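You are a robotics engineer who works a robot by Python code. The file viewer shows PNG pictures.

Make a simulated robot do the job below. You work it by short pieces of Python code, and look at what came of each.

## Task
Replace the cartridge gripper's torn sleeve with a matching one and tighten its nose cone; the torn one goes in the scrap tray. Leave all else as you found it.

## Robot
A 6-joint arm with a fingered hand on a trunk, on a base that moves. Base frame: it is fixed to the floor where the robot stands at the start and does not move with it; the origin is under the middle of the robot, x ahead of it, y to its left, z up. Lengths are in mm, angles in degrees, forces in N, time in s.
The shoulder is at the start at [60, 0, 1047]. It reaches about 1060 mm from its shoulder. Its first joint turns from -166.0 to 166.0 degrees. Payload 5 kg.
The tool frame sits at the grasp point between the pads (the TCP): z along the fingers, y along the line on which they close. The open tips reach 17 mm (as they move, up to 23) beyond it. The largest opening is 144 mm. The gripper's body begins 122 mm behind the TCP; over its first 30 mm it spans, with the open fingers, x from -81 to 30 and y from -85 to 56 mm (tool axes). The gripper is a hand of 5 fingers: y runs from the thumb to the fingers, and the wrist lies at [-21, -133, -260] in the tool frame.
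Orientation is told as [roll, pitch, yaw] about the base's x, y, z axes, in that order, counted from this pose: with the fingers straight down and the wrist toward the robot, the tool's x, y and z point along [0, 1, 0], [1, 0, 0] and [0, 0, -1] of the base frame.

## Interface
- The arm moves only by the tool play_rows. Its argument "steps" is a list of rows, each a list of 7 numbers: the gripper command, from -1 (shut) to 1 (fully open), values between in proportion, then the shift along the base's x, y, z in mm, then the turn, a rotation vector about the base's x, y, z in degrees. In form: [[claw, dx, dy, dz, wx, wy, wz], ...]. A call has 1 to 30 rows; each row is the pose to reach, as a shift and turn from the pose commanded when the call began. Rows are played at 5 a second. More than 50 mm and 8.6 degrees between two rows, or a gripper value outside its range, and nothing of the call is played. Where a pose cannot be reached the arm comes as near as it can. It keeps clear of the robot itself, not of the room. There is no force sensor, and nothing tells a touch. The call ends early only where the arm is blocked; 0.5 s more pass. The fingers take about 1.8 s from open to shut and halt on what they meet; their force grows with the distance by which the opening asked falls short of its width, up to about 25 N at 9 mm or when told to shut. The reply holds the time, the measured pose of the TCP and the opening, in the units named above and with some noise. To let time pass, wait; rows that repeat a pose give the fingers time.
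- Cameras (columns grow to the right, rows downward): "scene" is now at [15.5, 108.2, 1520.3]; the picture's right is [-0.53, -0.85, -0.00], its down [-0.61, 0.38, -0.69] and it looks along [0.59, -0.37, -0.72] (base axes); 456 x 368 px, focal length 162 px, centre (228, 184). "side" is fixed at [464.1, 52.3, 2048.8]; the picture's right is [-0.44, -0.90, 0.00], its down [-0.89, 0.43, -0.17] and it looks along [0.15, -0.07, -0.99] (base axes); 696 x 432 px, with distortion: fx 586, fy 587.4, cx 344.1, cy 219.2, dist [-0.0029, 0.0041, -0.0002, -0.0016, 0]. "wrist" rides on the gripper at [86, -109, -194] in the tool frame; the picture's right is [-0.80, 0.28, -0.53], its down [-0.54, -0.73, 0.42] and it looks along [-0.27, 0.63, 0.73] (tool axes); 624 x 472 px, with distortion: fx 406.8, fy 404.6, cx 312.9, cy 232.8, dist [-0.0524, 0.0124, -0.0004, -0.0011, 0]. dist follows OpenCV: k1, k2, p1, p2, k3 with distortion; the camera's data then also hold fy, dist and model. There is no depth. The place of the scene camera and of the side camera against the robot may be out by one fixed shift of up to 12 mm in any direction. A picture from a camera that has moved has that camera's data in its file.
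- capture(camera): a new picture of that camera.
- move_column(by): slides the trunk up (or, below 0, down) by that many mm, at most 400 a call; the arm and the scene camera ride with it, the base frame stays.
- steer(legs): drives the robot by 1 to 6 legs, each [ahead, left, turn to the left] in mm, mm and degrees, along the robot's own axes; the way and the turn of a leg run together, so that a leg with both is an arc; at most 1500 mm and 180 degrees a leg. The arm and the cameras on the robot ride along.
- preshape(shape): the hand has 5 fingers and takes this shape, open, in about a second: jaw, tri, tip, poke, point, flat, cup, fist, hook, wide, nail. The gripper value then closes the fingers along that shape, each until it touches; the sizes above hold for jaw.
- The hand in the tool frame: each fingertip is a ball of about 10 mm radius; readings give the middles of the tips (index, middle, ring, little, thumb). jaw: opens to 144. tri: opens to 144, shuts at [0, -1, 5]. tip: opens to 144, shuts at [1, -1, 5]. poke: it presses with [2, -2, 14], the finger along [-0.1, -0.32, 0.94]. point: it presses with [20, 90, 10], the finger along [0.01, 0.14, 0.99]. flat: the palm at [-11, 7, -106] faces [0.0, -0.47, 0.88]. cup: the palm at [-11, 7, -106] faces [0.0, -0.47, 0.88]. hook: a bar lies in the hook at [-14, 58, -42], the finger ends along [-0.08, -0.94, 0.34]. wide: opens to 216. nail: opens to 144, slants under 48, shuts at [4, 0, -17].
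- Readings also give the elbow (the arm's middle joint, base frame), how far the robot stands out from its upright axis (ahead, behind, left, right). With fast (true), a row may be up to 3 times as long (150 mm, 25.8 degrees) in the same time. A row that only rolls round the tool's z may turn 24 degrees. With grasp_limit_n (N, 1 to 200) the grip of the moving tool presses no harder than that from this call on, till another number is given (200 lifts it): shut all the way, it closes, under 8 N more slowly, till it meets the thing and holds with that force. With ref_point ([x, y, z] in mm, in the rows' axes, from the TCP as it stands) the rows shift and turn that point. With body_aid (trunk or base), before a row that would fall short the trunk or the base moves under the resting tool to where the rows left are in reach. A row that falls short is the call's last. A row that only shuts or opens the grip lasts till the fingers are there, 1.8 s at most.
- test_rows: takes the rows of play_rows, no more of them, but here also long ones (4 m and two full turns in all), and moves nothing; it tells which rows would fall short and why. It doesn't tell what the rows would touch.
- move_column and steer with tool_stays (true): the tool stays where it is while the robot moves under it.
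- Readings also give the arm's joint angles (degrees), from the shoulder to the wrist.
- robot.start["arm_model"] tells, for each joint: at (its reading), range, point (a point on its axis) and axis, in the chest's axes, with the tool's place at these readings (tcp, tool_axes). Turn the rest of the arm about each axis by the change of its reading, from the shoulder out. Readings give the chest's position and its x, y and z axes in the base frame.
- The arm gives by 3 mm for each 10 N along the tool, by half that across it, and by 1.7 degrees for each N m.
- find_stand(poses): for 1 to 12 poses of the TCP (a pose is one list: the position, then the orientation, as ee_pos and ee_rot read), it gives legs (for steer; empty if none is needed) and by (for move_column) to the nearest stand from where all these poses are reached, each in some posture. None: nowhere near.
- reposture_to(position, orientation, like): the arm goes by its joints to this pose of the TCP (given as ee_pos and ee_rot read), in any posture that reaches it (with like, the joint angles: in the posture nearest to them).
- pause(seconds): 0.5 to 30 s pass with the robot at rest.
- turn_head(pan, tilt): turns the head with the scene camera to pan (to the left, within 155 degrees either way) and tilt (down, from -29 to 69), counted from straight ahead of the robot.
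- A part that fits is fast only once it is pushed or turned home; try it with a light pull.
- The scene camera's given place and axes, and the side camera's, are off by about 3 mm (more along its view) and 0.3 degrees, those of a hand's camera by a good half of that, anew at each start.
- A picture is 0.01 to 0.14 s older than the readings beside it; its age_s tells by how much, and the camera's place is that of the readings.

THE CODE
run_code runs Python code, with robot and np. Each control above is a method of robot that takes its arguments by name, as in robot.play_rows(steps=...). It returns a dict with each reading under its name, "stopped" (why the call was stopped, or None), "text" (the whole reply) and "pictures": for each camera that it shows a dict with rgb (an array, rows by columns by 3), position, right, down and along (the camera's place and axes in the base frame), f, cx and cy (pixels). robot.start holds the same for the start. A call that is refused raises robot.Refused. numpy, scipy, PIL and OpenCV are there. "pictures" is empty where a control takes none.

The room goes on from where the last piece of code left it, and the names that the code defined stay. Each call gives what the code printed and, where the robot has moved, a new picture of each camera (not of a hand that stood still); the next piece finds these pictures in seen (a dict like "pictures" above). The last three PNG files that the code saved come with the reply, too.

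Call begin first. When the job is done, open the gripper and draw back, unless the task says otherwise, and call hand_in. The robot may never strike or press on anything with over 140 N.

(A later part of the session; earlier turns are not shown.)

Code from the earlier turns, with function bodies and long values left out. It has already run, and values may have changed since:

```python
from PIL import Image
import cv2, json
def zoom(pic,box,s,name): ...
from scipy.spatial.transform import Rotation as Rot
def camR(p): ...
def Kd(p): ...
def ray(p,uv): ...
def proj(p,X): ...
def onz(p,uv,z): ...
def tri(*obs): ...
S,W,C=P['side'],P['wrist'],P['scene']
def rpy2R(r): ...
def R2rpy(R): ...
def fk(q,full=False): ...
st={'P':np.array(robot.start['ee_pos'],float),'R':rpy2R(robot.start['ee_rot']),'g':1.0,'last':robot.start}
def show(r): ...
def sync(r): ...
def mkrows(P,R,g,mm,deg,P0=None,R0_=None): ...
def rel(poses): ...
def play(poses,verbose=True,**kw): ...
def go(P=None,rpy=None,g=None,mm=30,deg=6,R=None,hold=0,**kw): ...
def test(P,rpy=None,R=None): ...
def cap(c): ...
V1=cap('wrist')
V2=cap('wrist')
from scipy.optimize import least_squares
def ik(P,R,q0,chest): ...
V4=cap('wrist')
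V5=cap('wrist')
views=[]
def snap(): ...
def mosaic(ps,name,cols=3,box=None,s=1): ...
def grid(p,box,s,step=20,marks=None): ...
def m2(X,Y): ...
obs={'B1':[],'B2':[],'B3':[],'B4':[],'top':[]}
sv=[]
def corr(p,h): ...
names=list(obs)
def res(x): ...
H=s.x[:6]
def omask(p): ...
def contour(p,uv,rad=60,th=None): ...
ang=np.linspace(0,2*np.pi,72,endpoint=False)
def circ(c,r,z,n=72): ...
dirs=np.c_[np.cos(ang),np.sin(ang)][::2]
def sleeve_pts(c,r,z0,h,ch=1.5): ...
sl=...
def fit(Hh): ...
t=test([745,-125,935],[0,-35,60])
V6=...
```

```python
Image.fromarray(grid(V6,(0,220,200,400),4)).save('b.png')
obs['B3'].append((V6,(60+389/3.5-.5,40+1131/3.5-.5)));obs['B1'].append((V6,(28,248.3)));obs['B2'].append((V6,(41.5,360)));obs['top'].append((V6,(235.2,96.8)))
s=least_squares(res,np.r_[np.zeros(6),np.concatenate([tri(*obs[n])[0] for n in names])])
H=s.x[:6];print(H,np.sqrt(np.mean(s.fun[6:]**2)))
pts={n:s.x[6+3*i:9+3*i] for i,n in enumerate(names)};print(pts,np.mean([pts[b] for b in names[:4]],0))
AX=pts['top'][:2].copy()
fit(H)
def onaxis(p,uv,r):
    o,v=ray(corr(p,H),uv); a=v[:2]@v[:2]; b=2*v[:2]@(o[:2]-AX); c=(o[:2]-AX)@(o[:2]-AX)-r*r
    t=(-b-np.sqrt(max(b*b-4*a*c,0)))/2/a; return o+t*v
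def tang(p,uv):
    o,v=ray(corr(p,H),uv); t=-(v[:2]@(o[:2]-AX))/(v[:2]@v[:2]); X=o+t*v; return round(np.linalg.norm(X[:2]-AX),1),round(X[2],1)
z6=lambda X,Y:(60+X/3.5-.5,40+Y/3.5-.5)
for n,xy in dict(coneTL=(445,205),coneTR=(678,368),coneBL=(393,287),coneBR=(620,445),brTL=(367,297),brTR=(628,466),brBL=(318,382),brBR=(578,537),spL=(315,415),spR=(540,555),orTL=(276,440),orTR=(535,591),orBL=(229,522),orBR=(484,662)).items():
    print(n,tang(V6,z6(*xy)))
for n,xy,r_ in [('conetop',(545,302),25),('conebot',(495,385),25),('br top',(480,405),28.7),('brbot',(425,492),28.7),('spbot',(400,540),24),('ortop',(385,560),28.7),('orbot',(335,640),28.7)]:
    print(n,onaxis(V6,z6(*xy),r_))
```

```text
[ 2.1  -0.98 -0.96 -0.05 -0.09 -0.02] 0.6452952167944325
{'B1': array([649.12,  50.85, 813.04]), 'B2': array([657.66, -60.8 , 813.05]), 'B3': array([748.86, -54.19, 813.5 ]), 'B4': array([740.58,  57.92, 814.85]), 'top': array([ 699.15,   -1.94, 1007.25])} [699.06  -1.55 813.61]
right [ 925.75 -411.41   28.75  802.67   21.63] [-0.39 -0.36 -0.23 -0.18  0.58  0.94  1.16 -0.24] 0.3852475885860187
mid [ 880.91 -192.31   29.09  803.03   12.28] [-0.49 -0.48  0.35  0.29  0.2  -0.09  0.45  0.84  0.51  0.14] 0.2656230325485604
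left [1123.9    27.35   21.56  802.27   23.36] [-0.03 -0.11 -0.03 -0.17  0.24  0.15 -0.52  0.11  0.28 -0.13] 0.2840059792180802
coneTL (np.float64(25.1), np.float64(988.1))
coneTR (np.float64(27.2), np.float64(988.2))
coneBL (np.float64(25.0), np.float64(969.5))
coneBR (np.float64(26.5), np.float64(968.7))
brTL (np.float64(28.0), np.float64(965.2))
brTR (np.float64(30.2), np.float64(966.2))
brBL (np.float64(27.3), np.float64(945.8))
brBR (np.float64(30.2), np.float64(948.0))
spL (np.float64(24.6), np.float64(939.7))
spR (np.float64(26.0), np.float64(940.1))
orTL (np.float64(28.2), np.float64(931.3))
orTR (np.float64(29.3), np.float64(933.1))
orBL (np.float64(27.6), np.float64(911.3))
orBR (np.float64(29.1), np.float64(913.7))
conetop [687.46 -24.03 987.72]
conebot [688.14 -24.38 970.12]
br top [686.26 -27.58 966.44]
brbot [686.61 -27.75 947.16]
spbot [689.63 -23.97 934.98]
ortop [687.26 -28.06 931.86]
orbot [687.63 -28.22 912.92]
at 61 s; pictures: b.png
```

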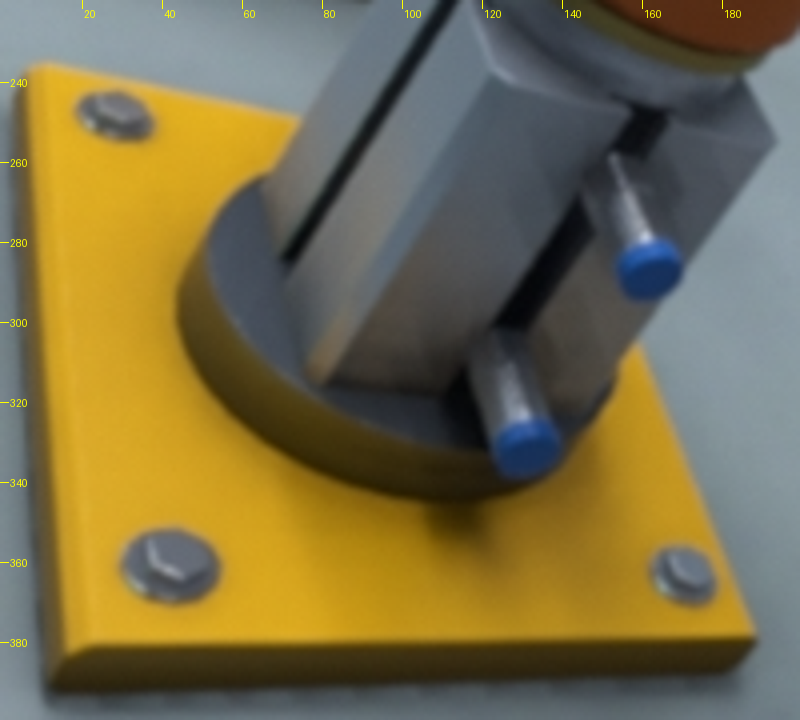

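```python
go([745,-170,1000],[0,-25,50],verbose=False)
go([720,-100,1070],[0,0,30],verbose=False)
go([699,-2,1060],[0,0,15],verbose=False)
go([699,-2,1030],[0,0,-60],verbose=False)
errs=[]
for yaw in [-60,-30,0,30,60,90,60,30,0,-30,-60]:
    r=go([699,-2,1030],[0,0,yaw],hold=1,verbose=False)
    e=np.array(r['ee_pos'])-st['P']; w=Rot.from_matrix(rpy2R(r['ee_rot'])@st['R'].T).as_rotvec(degrees=True)
    errs.append((yaw,e,w)); print(yaw,e,w)
```

```text
-60 [ 0.1  0.8 -1.9] [ 0.04  0.14 -0.2 ]
-30 [ 0.9 -2.5 -0.2] [0.06 0.31 0.2 ]
0 [ 2.   0.3 -0.2] [ 0.  -0.1  0.2]
30 [ 1.7 -0.1  0.1] [-0.15  0.26  0.  ]
60 [1.5 0.3 0.1] [ 0.05  0.09 -0.1 ]
90 [ 0.2 -0.2 -0.1] [-0.3 -0.1  0. ]
60 [ 0.1 -0.5 -0.5] [ 0.   0.  -0.2]
30 [-0.1 -0.1  0.6] [-0.05  0.09  0.1 ]
0 [ 0.6 -0.1  1.3] [ 0.4 -0.  -0.4]
-30 [ 0.6 -0.3  1. ] [ 0.35 -0.2  -0.3 ]
-60 [-0.2  2.3 -0.1] [ 0.14 -0.04  0.1 ]
at 86 s; pictures: scene, wrist, side
```

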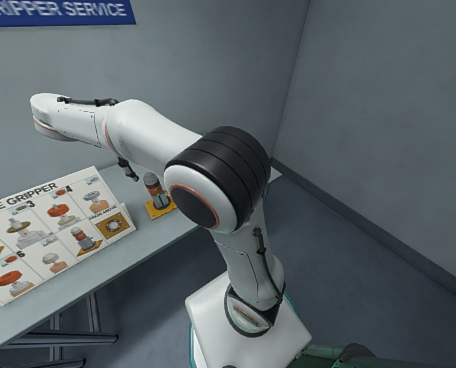

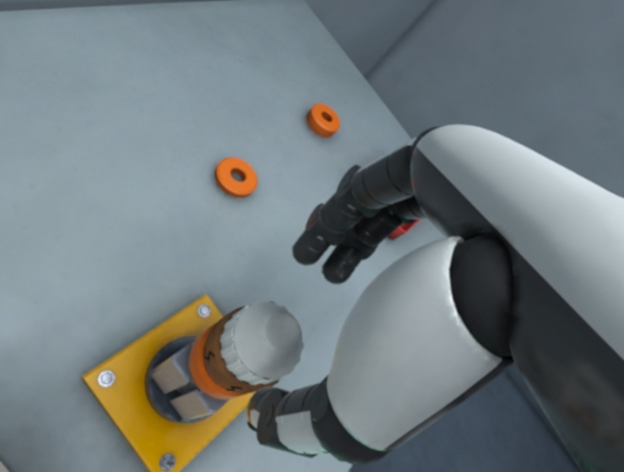

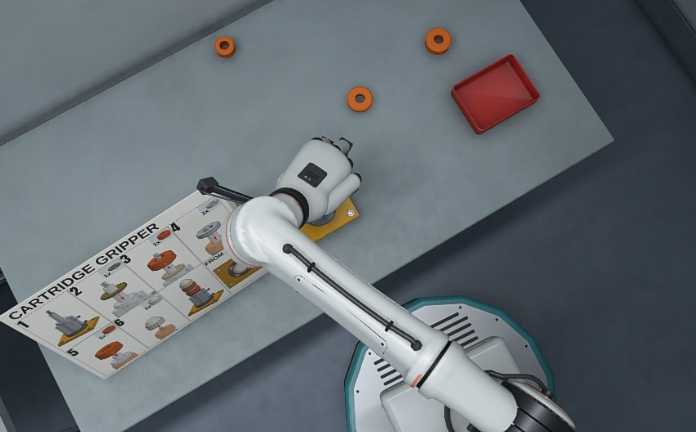

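```python
st['P']=st['P']+np.array([0.7,0,0])
def settle(P,n=2,tol=0.6):
    P=np.array(P,float)
    for i in range(n):
        r=robot.pause(seconds=0.5); e=P-np.array(r['ee_pos'])
        if np.abs(e).max()<tol: break
        r=go(st['P']+e*0.8,hold=1,verbose=False)
    print('settled',np.array(r['ee_pos'])-P,'cmd',st['P']-P); return r
def tool2w(r,x): return np.array(r['ee_pos'])+rpy2R(r['ee_rot'])@np.array(x,float)
def tips(r): return np.array([tool2w(r,r['fingertips'][i]) for i in (0,1,4)])
go([699,-2,1030],[0,0,-45],verbose=False)
r=go([699,-1.8,985],mm=10,hold=1)
p=snap(); print(tips(r))
pc=corr(p,H)
Image.fromarray(grid(p,(170,200,400,460),4,marks=[(proj(pc,circ(AX,25.7,988)),'red'),(proj(pc,circ(AX,28.7,966)),'red'),(proj(pc,[*AX,1007]),'red'),(proj(pc,tips(r)),'lime')])).save('a.png')
```

```text
t 88.7 pos [699.6, -1.9, 985.0] rot [0.1, 0.1, -45.0] open 77.4 stopped None q [-25.9, 4.7, 0.0, 100.7, -60.3, 78.1, 62.0]
   err [ 0.6 -0.1  0. ] [ 0.14  0.   -0.  ]
[[742.87 -28.05 978.44]
 [726.26 -46.93 979.59]
 [663.47  34.1  981.09]]
at 89 s; pictures: scene, wrist, side, a.png
```

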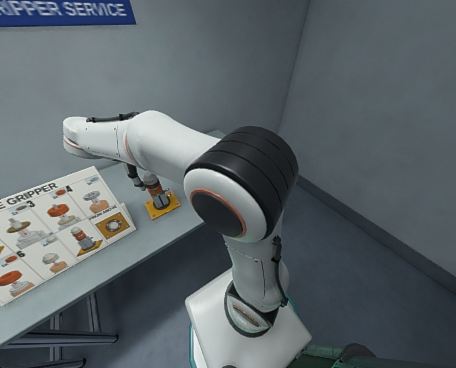

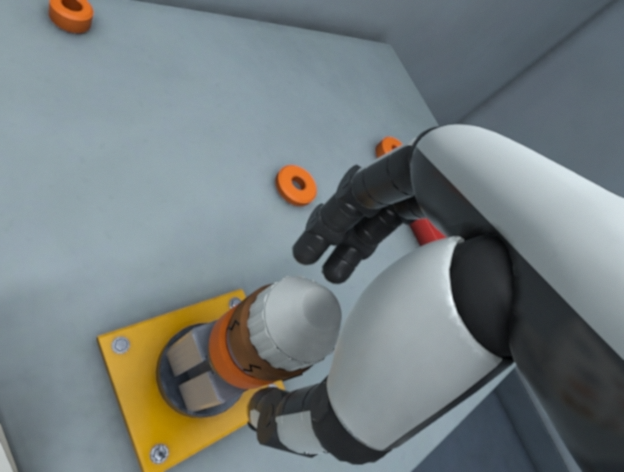

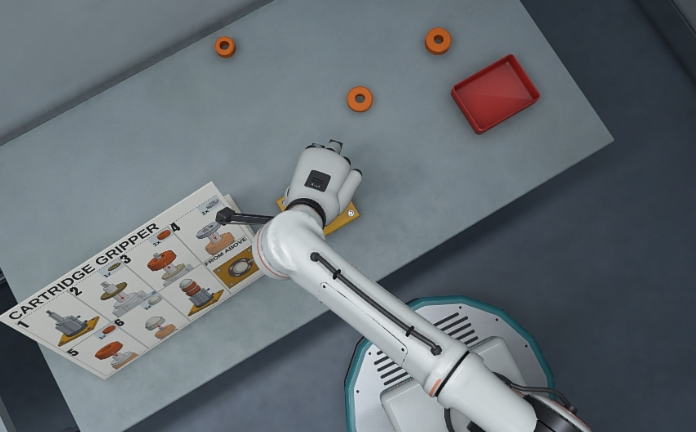

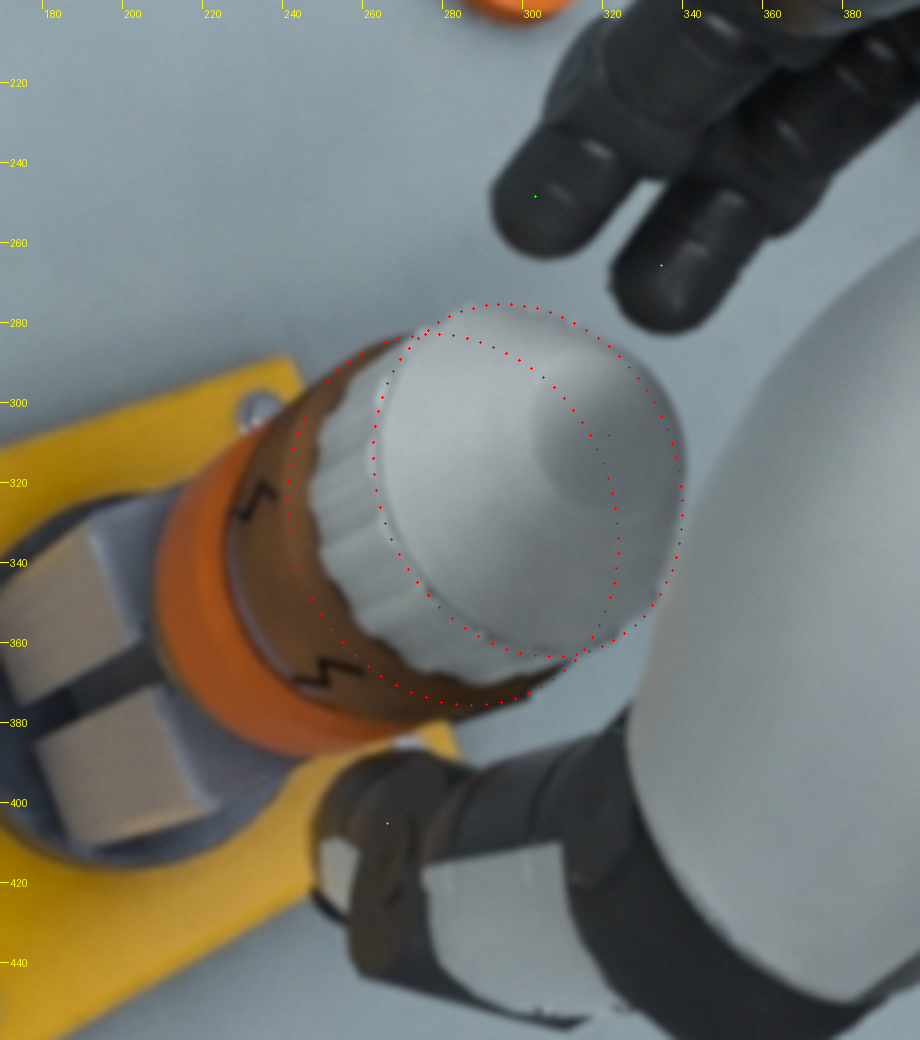

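```python
r=go(g=-0.2,hold=1)
r=go(g=-1,hold=3)
print(r['fingertips']); t=tips(r); print(t,np.linalg.norm(t[:,:2]-AX,axis=1))
p=snap(); G0=p
Image.fromarray(grid(p,(170,200,400,460),4)).save('a.png')
```

```text
t 90.6 pos [699.7, -2.0, 985.2] rot [0.1, 0.1, -45.0] open 57.6 stopped None q [-25.9, 4.6, 0.0, 100.7, -60.4, 78.1, 62.0]
   err [ 0.7 -0.2  0.2] [ 0.14  0.   -0.  ]
t 92.8 pos [699.4, -2.0, 984.8] rot [0.2, 0.0, -45.0] open 43.1 stopped None q [-25.9, 4.6, 0.0, 100.8, -60.4, 78.0, 62.1]
   err [ 0.4 -0.2 -0.2] [ 0.14 -0.14 -0.  ]
[[11.9, 30.7, 5.1], [-11.3, 29.7, 5.1], [-35.8, -8.0, -92.8], [-52.6, -8.7, -100.0], [-0.1, -32.9, 3.6]]
[[729.54 -15.28 979.74]
 [712.42 -30.98 979.66]
 [676.07  21.2  981.2 ]] [33.18 31.93 32.68]
at 93 s; pictures: scene, wrist, side, a.png
```

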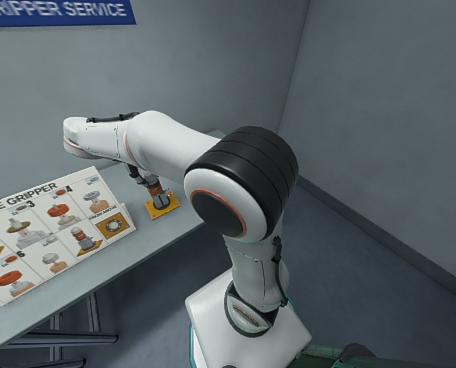

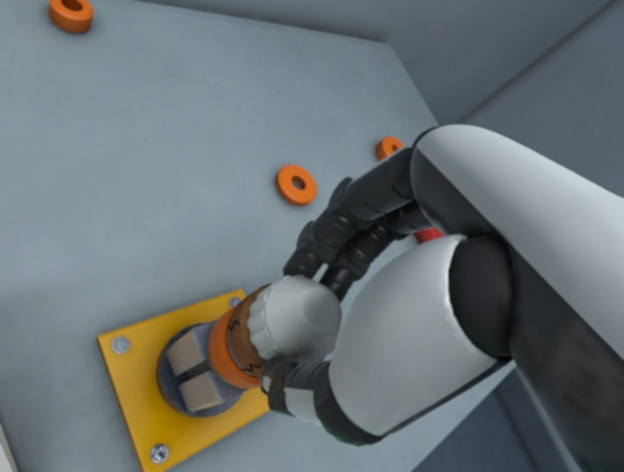

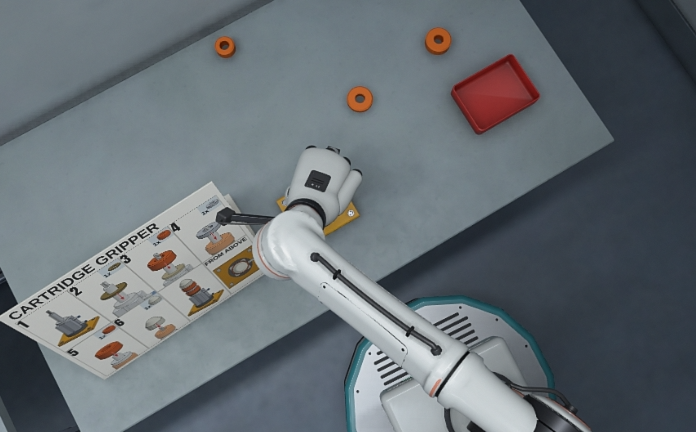

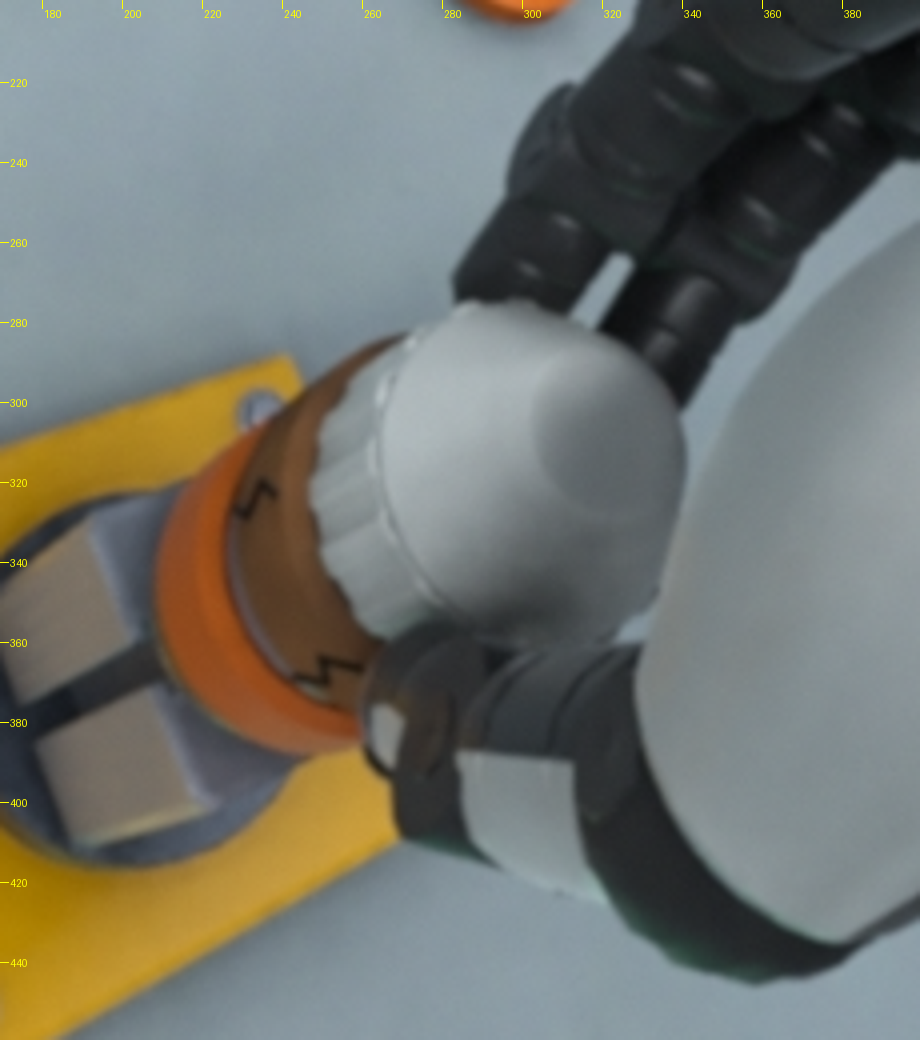

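```python
ims=[G0]
for yaw in (-39,-33,-27,-21,-15):
    r=go(rpy=[0,0,yaw],deg=3,hold=1); print(r['fingertips'][0],r['fingertips'][1],r['fingertips'][4]); ims.append(cap('wrist'))
mosaic(ims,'a.png',box=(200,250,360,410),s=3.8)
```

```text
t 94.0 pos [698.5, -3.1, 986.4] rot [-0.2, 0.0, -39.3] open 42.9 stopped None q [-25.0, 3.1, 0.0, 102.5, -58.2, 73.4, 58.3]
   err [-0.5 -1.3  1.4] [-0.16  0.13 -0.3 ]
[12.2, 31.4, 5.4] [-11.7, 28.7, 4.7] [1.0, -32.8, 4.0]
t 94.7 pos [698.8, -3.1, 986.4] rot [0.0, 0.2, -33.4] open 42.9 stopped None q [-23.8, 1.4, 0.0, 104.5, -55.1, 67.9, 53.9]
   err [-0.2 -1.3  1.4] [ 0.11  0.17 -0.4 ]
[12.2, 31.4, 5.4] [-11.7, 28.7, 4.7] [1.0, -32.8, 4.0]
t 95.4 pos [699.0, -3.3, 986.5] rot [-0.4, 0.2, -27.3] open 42.8 stopped None q [-22.6, 0.0, 0.0, 105.9, -51.9, 63.2, 48.5]
   err [ 0.  -1.5  1.5] [-0.26  0.36 -0.3 ]
[12.2, 31.4, 5.4] [-11.7, 28.7, 4.7] [1.0, -32.8, 4.0]
t 96.1 pos [699.4, -0.3, 984.7] rot [-0.1, 0.2, -21.4] open 42.8 stopped None q [-21.1, -1.5, 0.0, 107.6, -47.7, 58.0, 42.8]
   err [ 0.4  1.5 -0.3] [-0.02  0.22 -0.4 ]
[12.2, 31.4, 5.4] [-11.7, 28.7, 4.7] [-0.7, -32.5, 4.4]
t 97.1 pos [699.5, -0.5, 984.7] rot [0.0, 0.1, -15.1] open 42.8 stopped None q [-19.4, -2.8, 0.0, 109.0, -42.5, 53.1, 35.5]
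   err [ 0.5  1.3 -0.3] [ 0.03  0.1  -0.1 ]
[12.2, 31.4, 5.4] [-11.7, 28.7, 4.7] [-0.7, -32.5, 4.4]
at 97 s; pictures: scene, wrist, side, a.png
```

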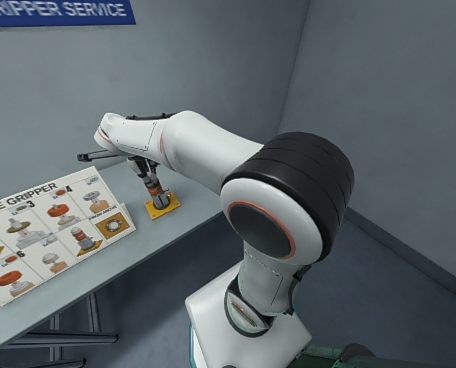

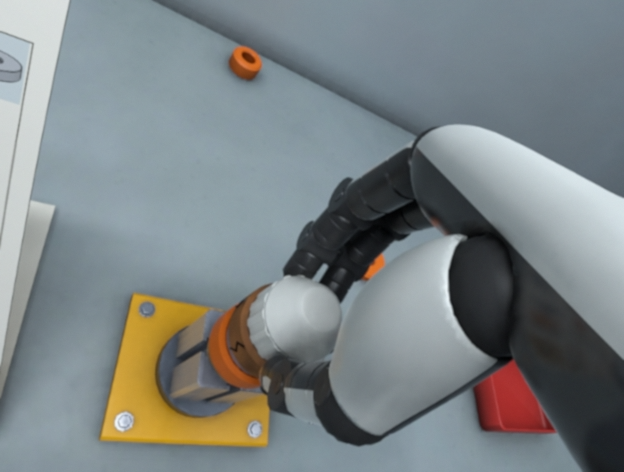

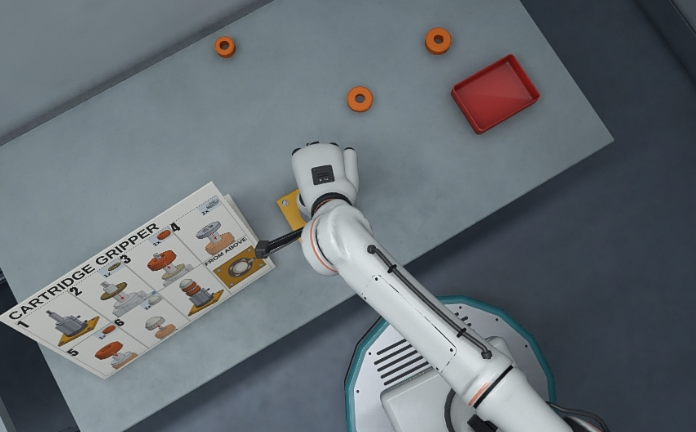

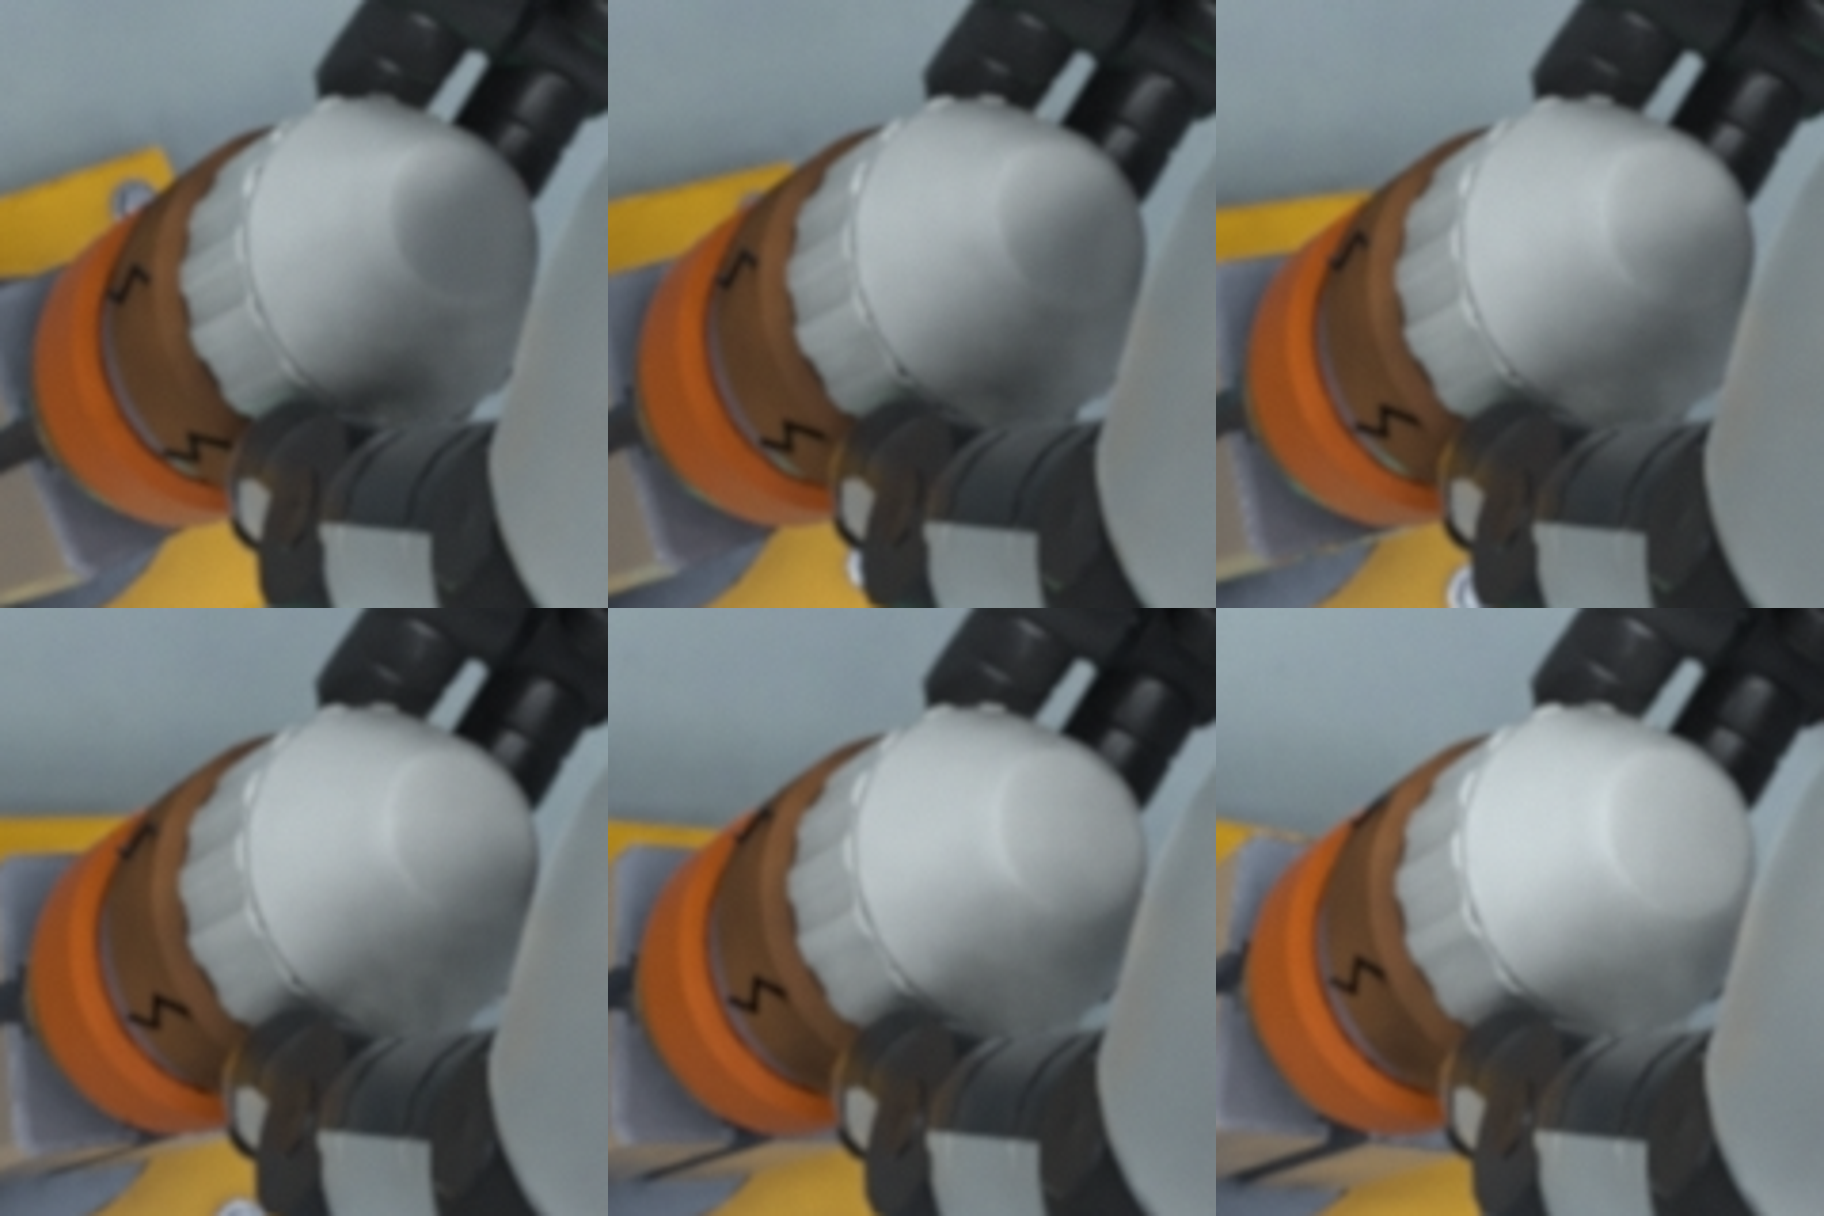

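```python
ims=[G0]
for yaw in (20,55,90):
    r=go([699,-1.8,985+(yaw+45)/135*0.8],rpy=[0,0,yaw],deg=5,hold=1); ims.append(cap('wrist'))
z=st['P'][2]
r=go([699,-1.8,z+2.5],mm=1,hold=2); ims.append(cap('wrist'))
r=go([699,-1.8,z],mm=1,hold=2); ims.append(cap('wrist'))
mosaic(ims,'a.png',box=(200,250,360,410),s=3.8)
turned=135
```

```text
t 99.0 pos [701.2, -2.3, 985.4] rot [0.0, 0.0, 20.0] open 42.7 stopped None q [-8.4, -3.2, 0.0, 109.3, -0.1, 44.1, -29.9]
   err [ 2.2  -0.5   0.01] [-0. -0.  0.]
t 100.8 pos [702.3, -1.3, 985.1] rot [-0.2, -0.2, 55.1] open 42.7 stopped None q [-0.7, 5.4, 0.0, 99.8, 18.0, 66.5, -88.1]
   err [ 3.3   0.5  -0.49] [ 0.05 -0.28  0.1 ]
t 102.4 pos [701.2, -0.7, 987.1] rot [-0.5, -0.1, 89.9] open 42.5 stopped None q [0.5, 18.1, 0.0, 83.5, 8.4, 96.7, -127.1]
   err [2.2 1.1 1.3] [ 0.1 -0.5 -0.1]
t 103.5 pos [701.3, -0.6, 987.3] rot [0.0, -0.1, 90.1] open 41.9 stopped None q [0.5, 18.5, 0.0, 82.9, 8.0, 97.3, -127.2]
   err [ 2.3  1.2 -1. ] [0.1 0.  0.1]
t 104.8 pos [701.2, -0.7, 987.2] rot [-0.1, -0.1, 90.1] open 42.0 stopped None q [0.5, 18.4, 0.0, 83.1, 8.1, 97.2, -127.3]
   err [2.2 1.1 1.4] [ 0.1 -0.1  0.1]
at 105 s; pictures: scene, wrist, side, a.png
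```

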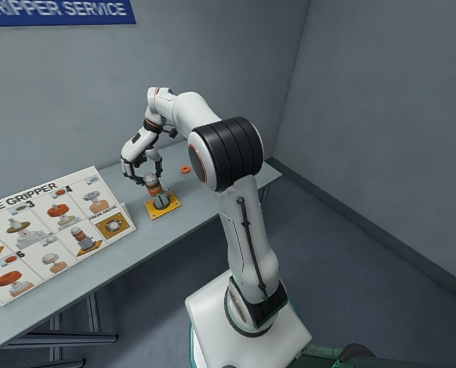

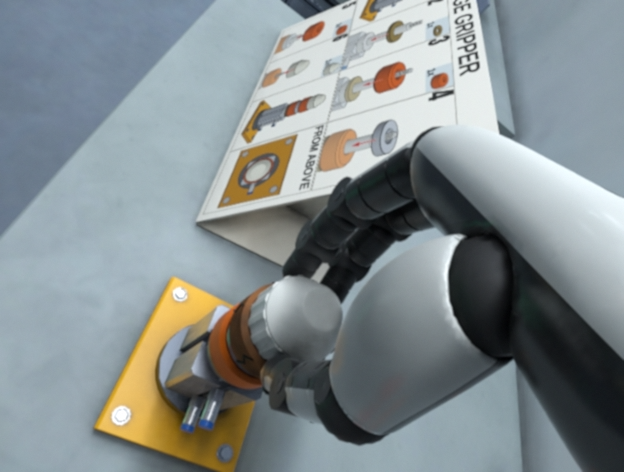

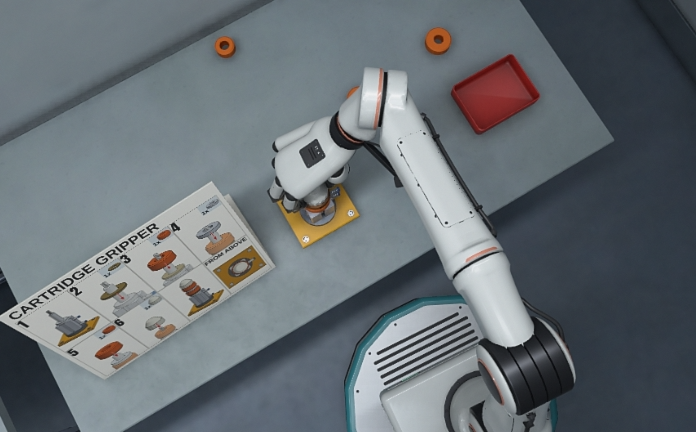

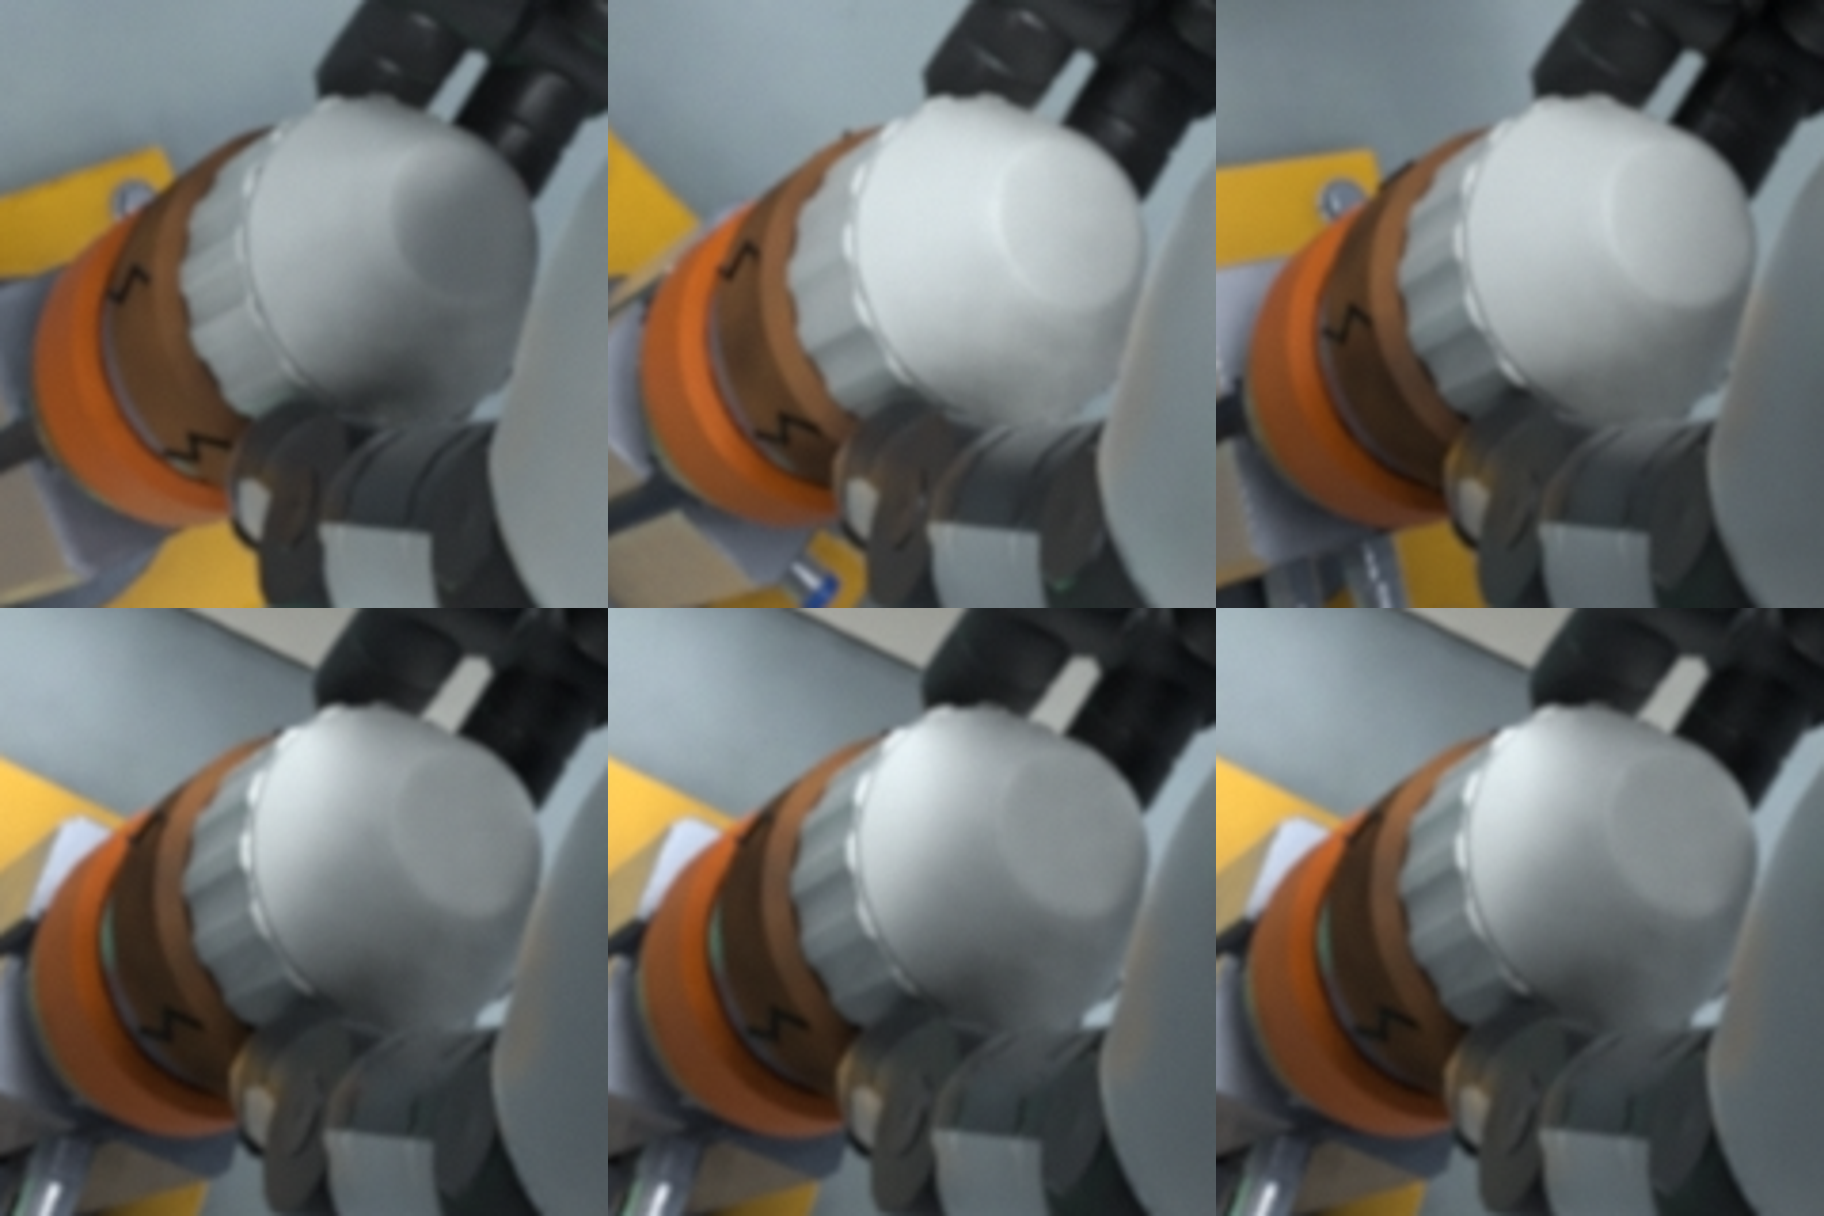

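```python
CX=np.array([699,-1.8])
def unstroke(z0,z1,y0=-45,y1=90,pull=3):
    ims=[]
    go(g=0.0,hold=1,verbose=False)
    go([*CX,z0],[0,0,y0],deg=8,hold=1,verbose=False); ims.append(cap('wrist'))
    go(g=-0.2,verbose=False); r=go(g=-1,hold=2); ims.append(cap('wrist'))
    for f in (.5,1):
        r=go([*CX,z0+(z1-z0)*f],[0,0,y0+(y1-y0)*f],deg=5,hold=1); ims.append(cap('wrist'))
    r=go([*CX,z1+pull],mm=1,hold=2); ims.append(cap('wrist'))
    r=go([*CX,z1],mm=1,hold=2); ims.append(cap('wrist'))
    mosaic(ims,'a.png',box=(200,250,360,410),s=3.5); return ims
S2=unstroke(986,987.3); turned+=135
```

```text
t 113.1 pos [699.6, -0.7, 986.0] rot [-0.2, 0.0, -45.3] open 41.7 stopped None q [-26.0, 5.0, 0.0, 100.3, -60.7, 78.7, 61.9]
   err [0.6 1.1 0. ] [-0.14  0.14 -0.3 ]
t 116.3 pos [699.0, -1.8, 985.0] rot [-0.1, 0.1, 22.7] open 40.0 stopped None q [-7.6, -2.9, 0.0, 108.9, 2.8, 45.0, -35.3]
   err [ 0.    0.   -1.65] [-0.13  0.05  0.2 ]
t 119.5 pos [701.9, -1.9, 986.7] rot [-0.2, -0.3, 89.9] open 40.3 stopped None q [0.6, 18.3, 0.0, 83.2, 8.2, 97.1, -127.1]
   err [ 2.9 -0.1 -0.6] [ 0.3 -0.2 -0.1]
t 120.8 pos [701.8, -1.6, 987.0] rot [0.0, 0.0, 89.8] open 40.1 stopped None q [0.5, 18.4, 0.0, 83.0, 8.0, 97.2, -126.9]
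   err [ 2.8  0.2 -3.3] [-0.  -0.  -0.2]
t 121.9 pos [701.8, -1.7, 986.7] rot [-0.2, 0.0, 89.9] open 40.1 stopped None q [0.5, 18.3, 0.0, 83.2, 8.1, 97.1, -127.1]
   err [ 2.8  0.1 -0.6] [-0.  -0.2 -0.1]
at 122 s; pictures: scene, wrist, side, a.png
```

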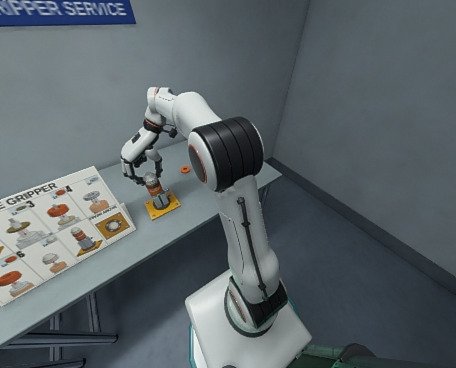

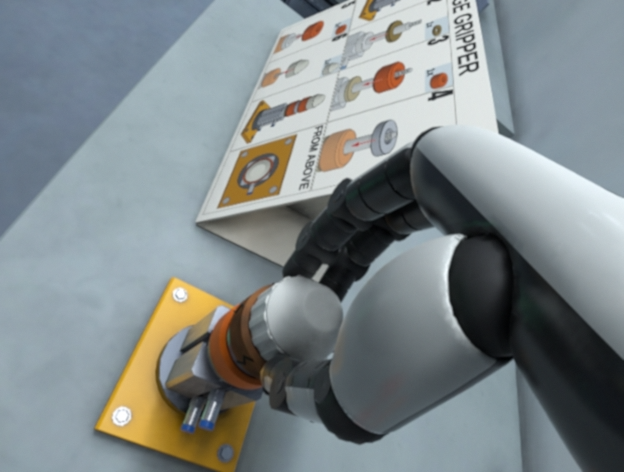

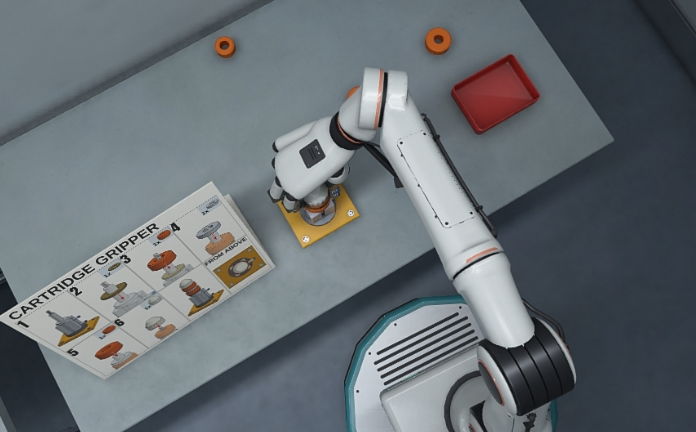

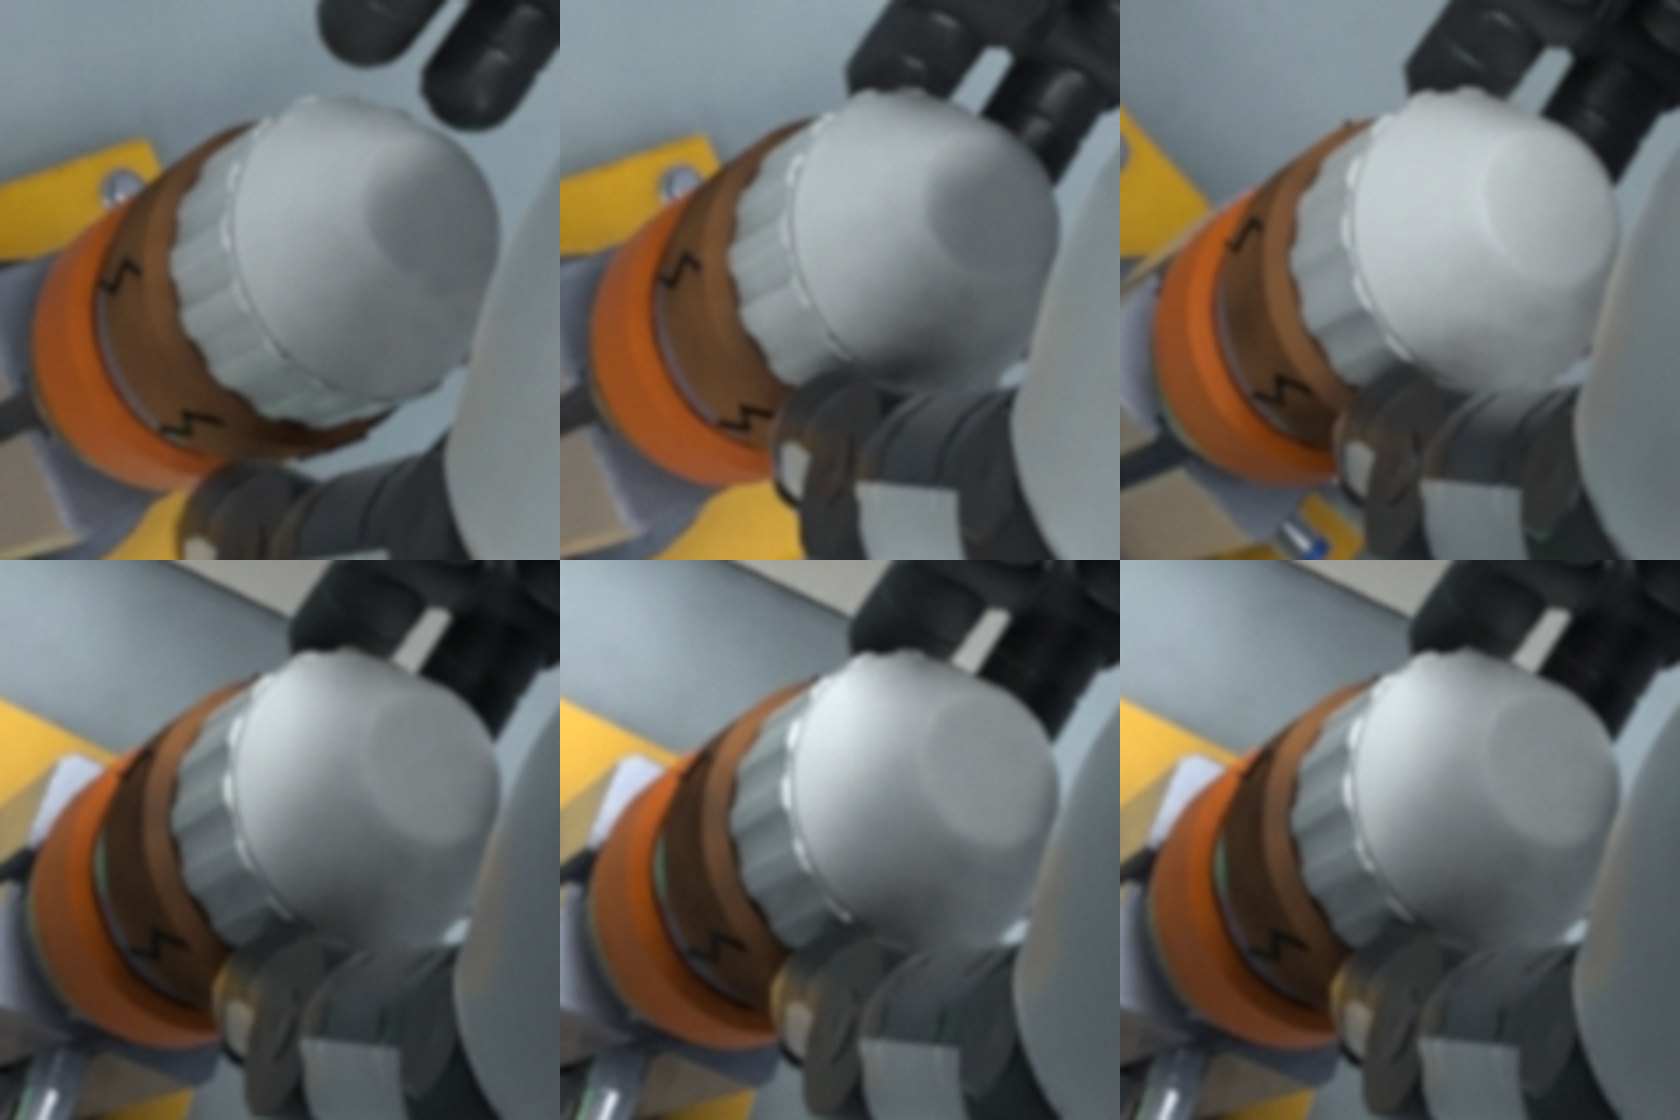

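```python
go(g=0.0,hold=1,verbose=False)
r=go([*CX,990.3],mm=1,hold=2)
r=go([*CX,987.3],mm=1,hold=2)
go([*CX,985],[0,0,-45],deg=8,hold=1,verbose=False)
p=snap()
def shift(a,b,box):
    A=cv2.cvtColor(a['rgb'],cv2.COLOR_RGB2GRAY).astype(np.float32);B=cv2.cvtColor(b['rgb'],cv2.COLOR_RGB2GRAY).astype(np.float32)
    U=6;m=8
    T=cv2.resize(A[box[1]:box[3],box[0]:box[2]],None,fx=U,fy=U,interpolation=cv2.INTER_CUBIC)
    I=cv2.resize(B[box[1]-m:box[3]+m,box[0]-m:box[2]+m],None,fx=U,fy=U,interpolation=cv2.INTER_CUBIC)
    c=cv2.matchTemplate(I,T,cv2.TM_CCOEFF_NORMED);_,mx,_,loc=cv2.minMaxLoc(c); return np.array(loc)/U-m,round(mx,3)
for b in (S2[0],p):
    print('sleeve',shift(G0,b,(205,310,238,370)),'cone',shift(G0,b,(270,300,335,345)),'rim',shift(G0,b,(243,300,275,345)))
print(proj(corr(p,H),[[*AX,990],[*AX,991]]))
mosaic([G0,S2[0],p],'a.png',box=(200,250,360,410),s=3.8)
```

```text
t 124.8 pos [701.0, -2.8, 989.6] rot [0.1, 0.0, 89.7] open 72.0 stopped None q [0.5, 18.3, 0.0, 82.9, 7.6, 97.7, -126.7]
   err [ 2.  -1.  -0.7] [ 0.   0.1 -0.3]
t 126.1 pos [698.5, -2.0, 985.8] rot [0.1, 0.0, 89.7] open 72.0 stopped None q [0.5, 18.3, 0.0, 83.1, 7.8, 97.3, -126.8]
   err [-0.5 -0.2 -1.5] [ 0.   0.1 -0.3]
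sleeve (array([0.5, 2. ]), 0.982) cone (array([0.33, 1.  ]), 0.985) rim (array([1.17, 2.  ]), 0.995)
sleeve (array([1., 1.]), 0.986) cone (array([ 1.5 , -0.33]), 0.984) rim (array([2.17, 1.5 ]), 0.987)
[[306.82 315.44]
 [307.75 314.96]]
at 131 s; pictures: scene, wrist, side, a.png
```

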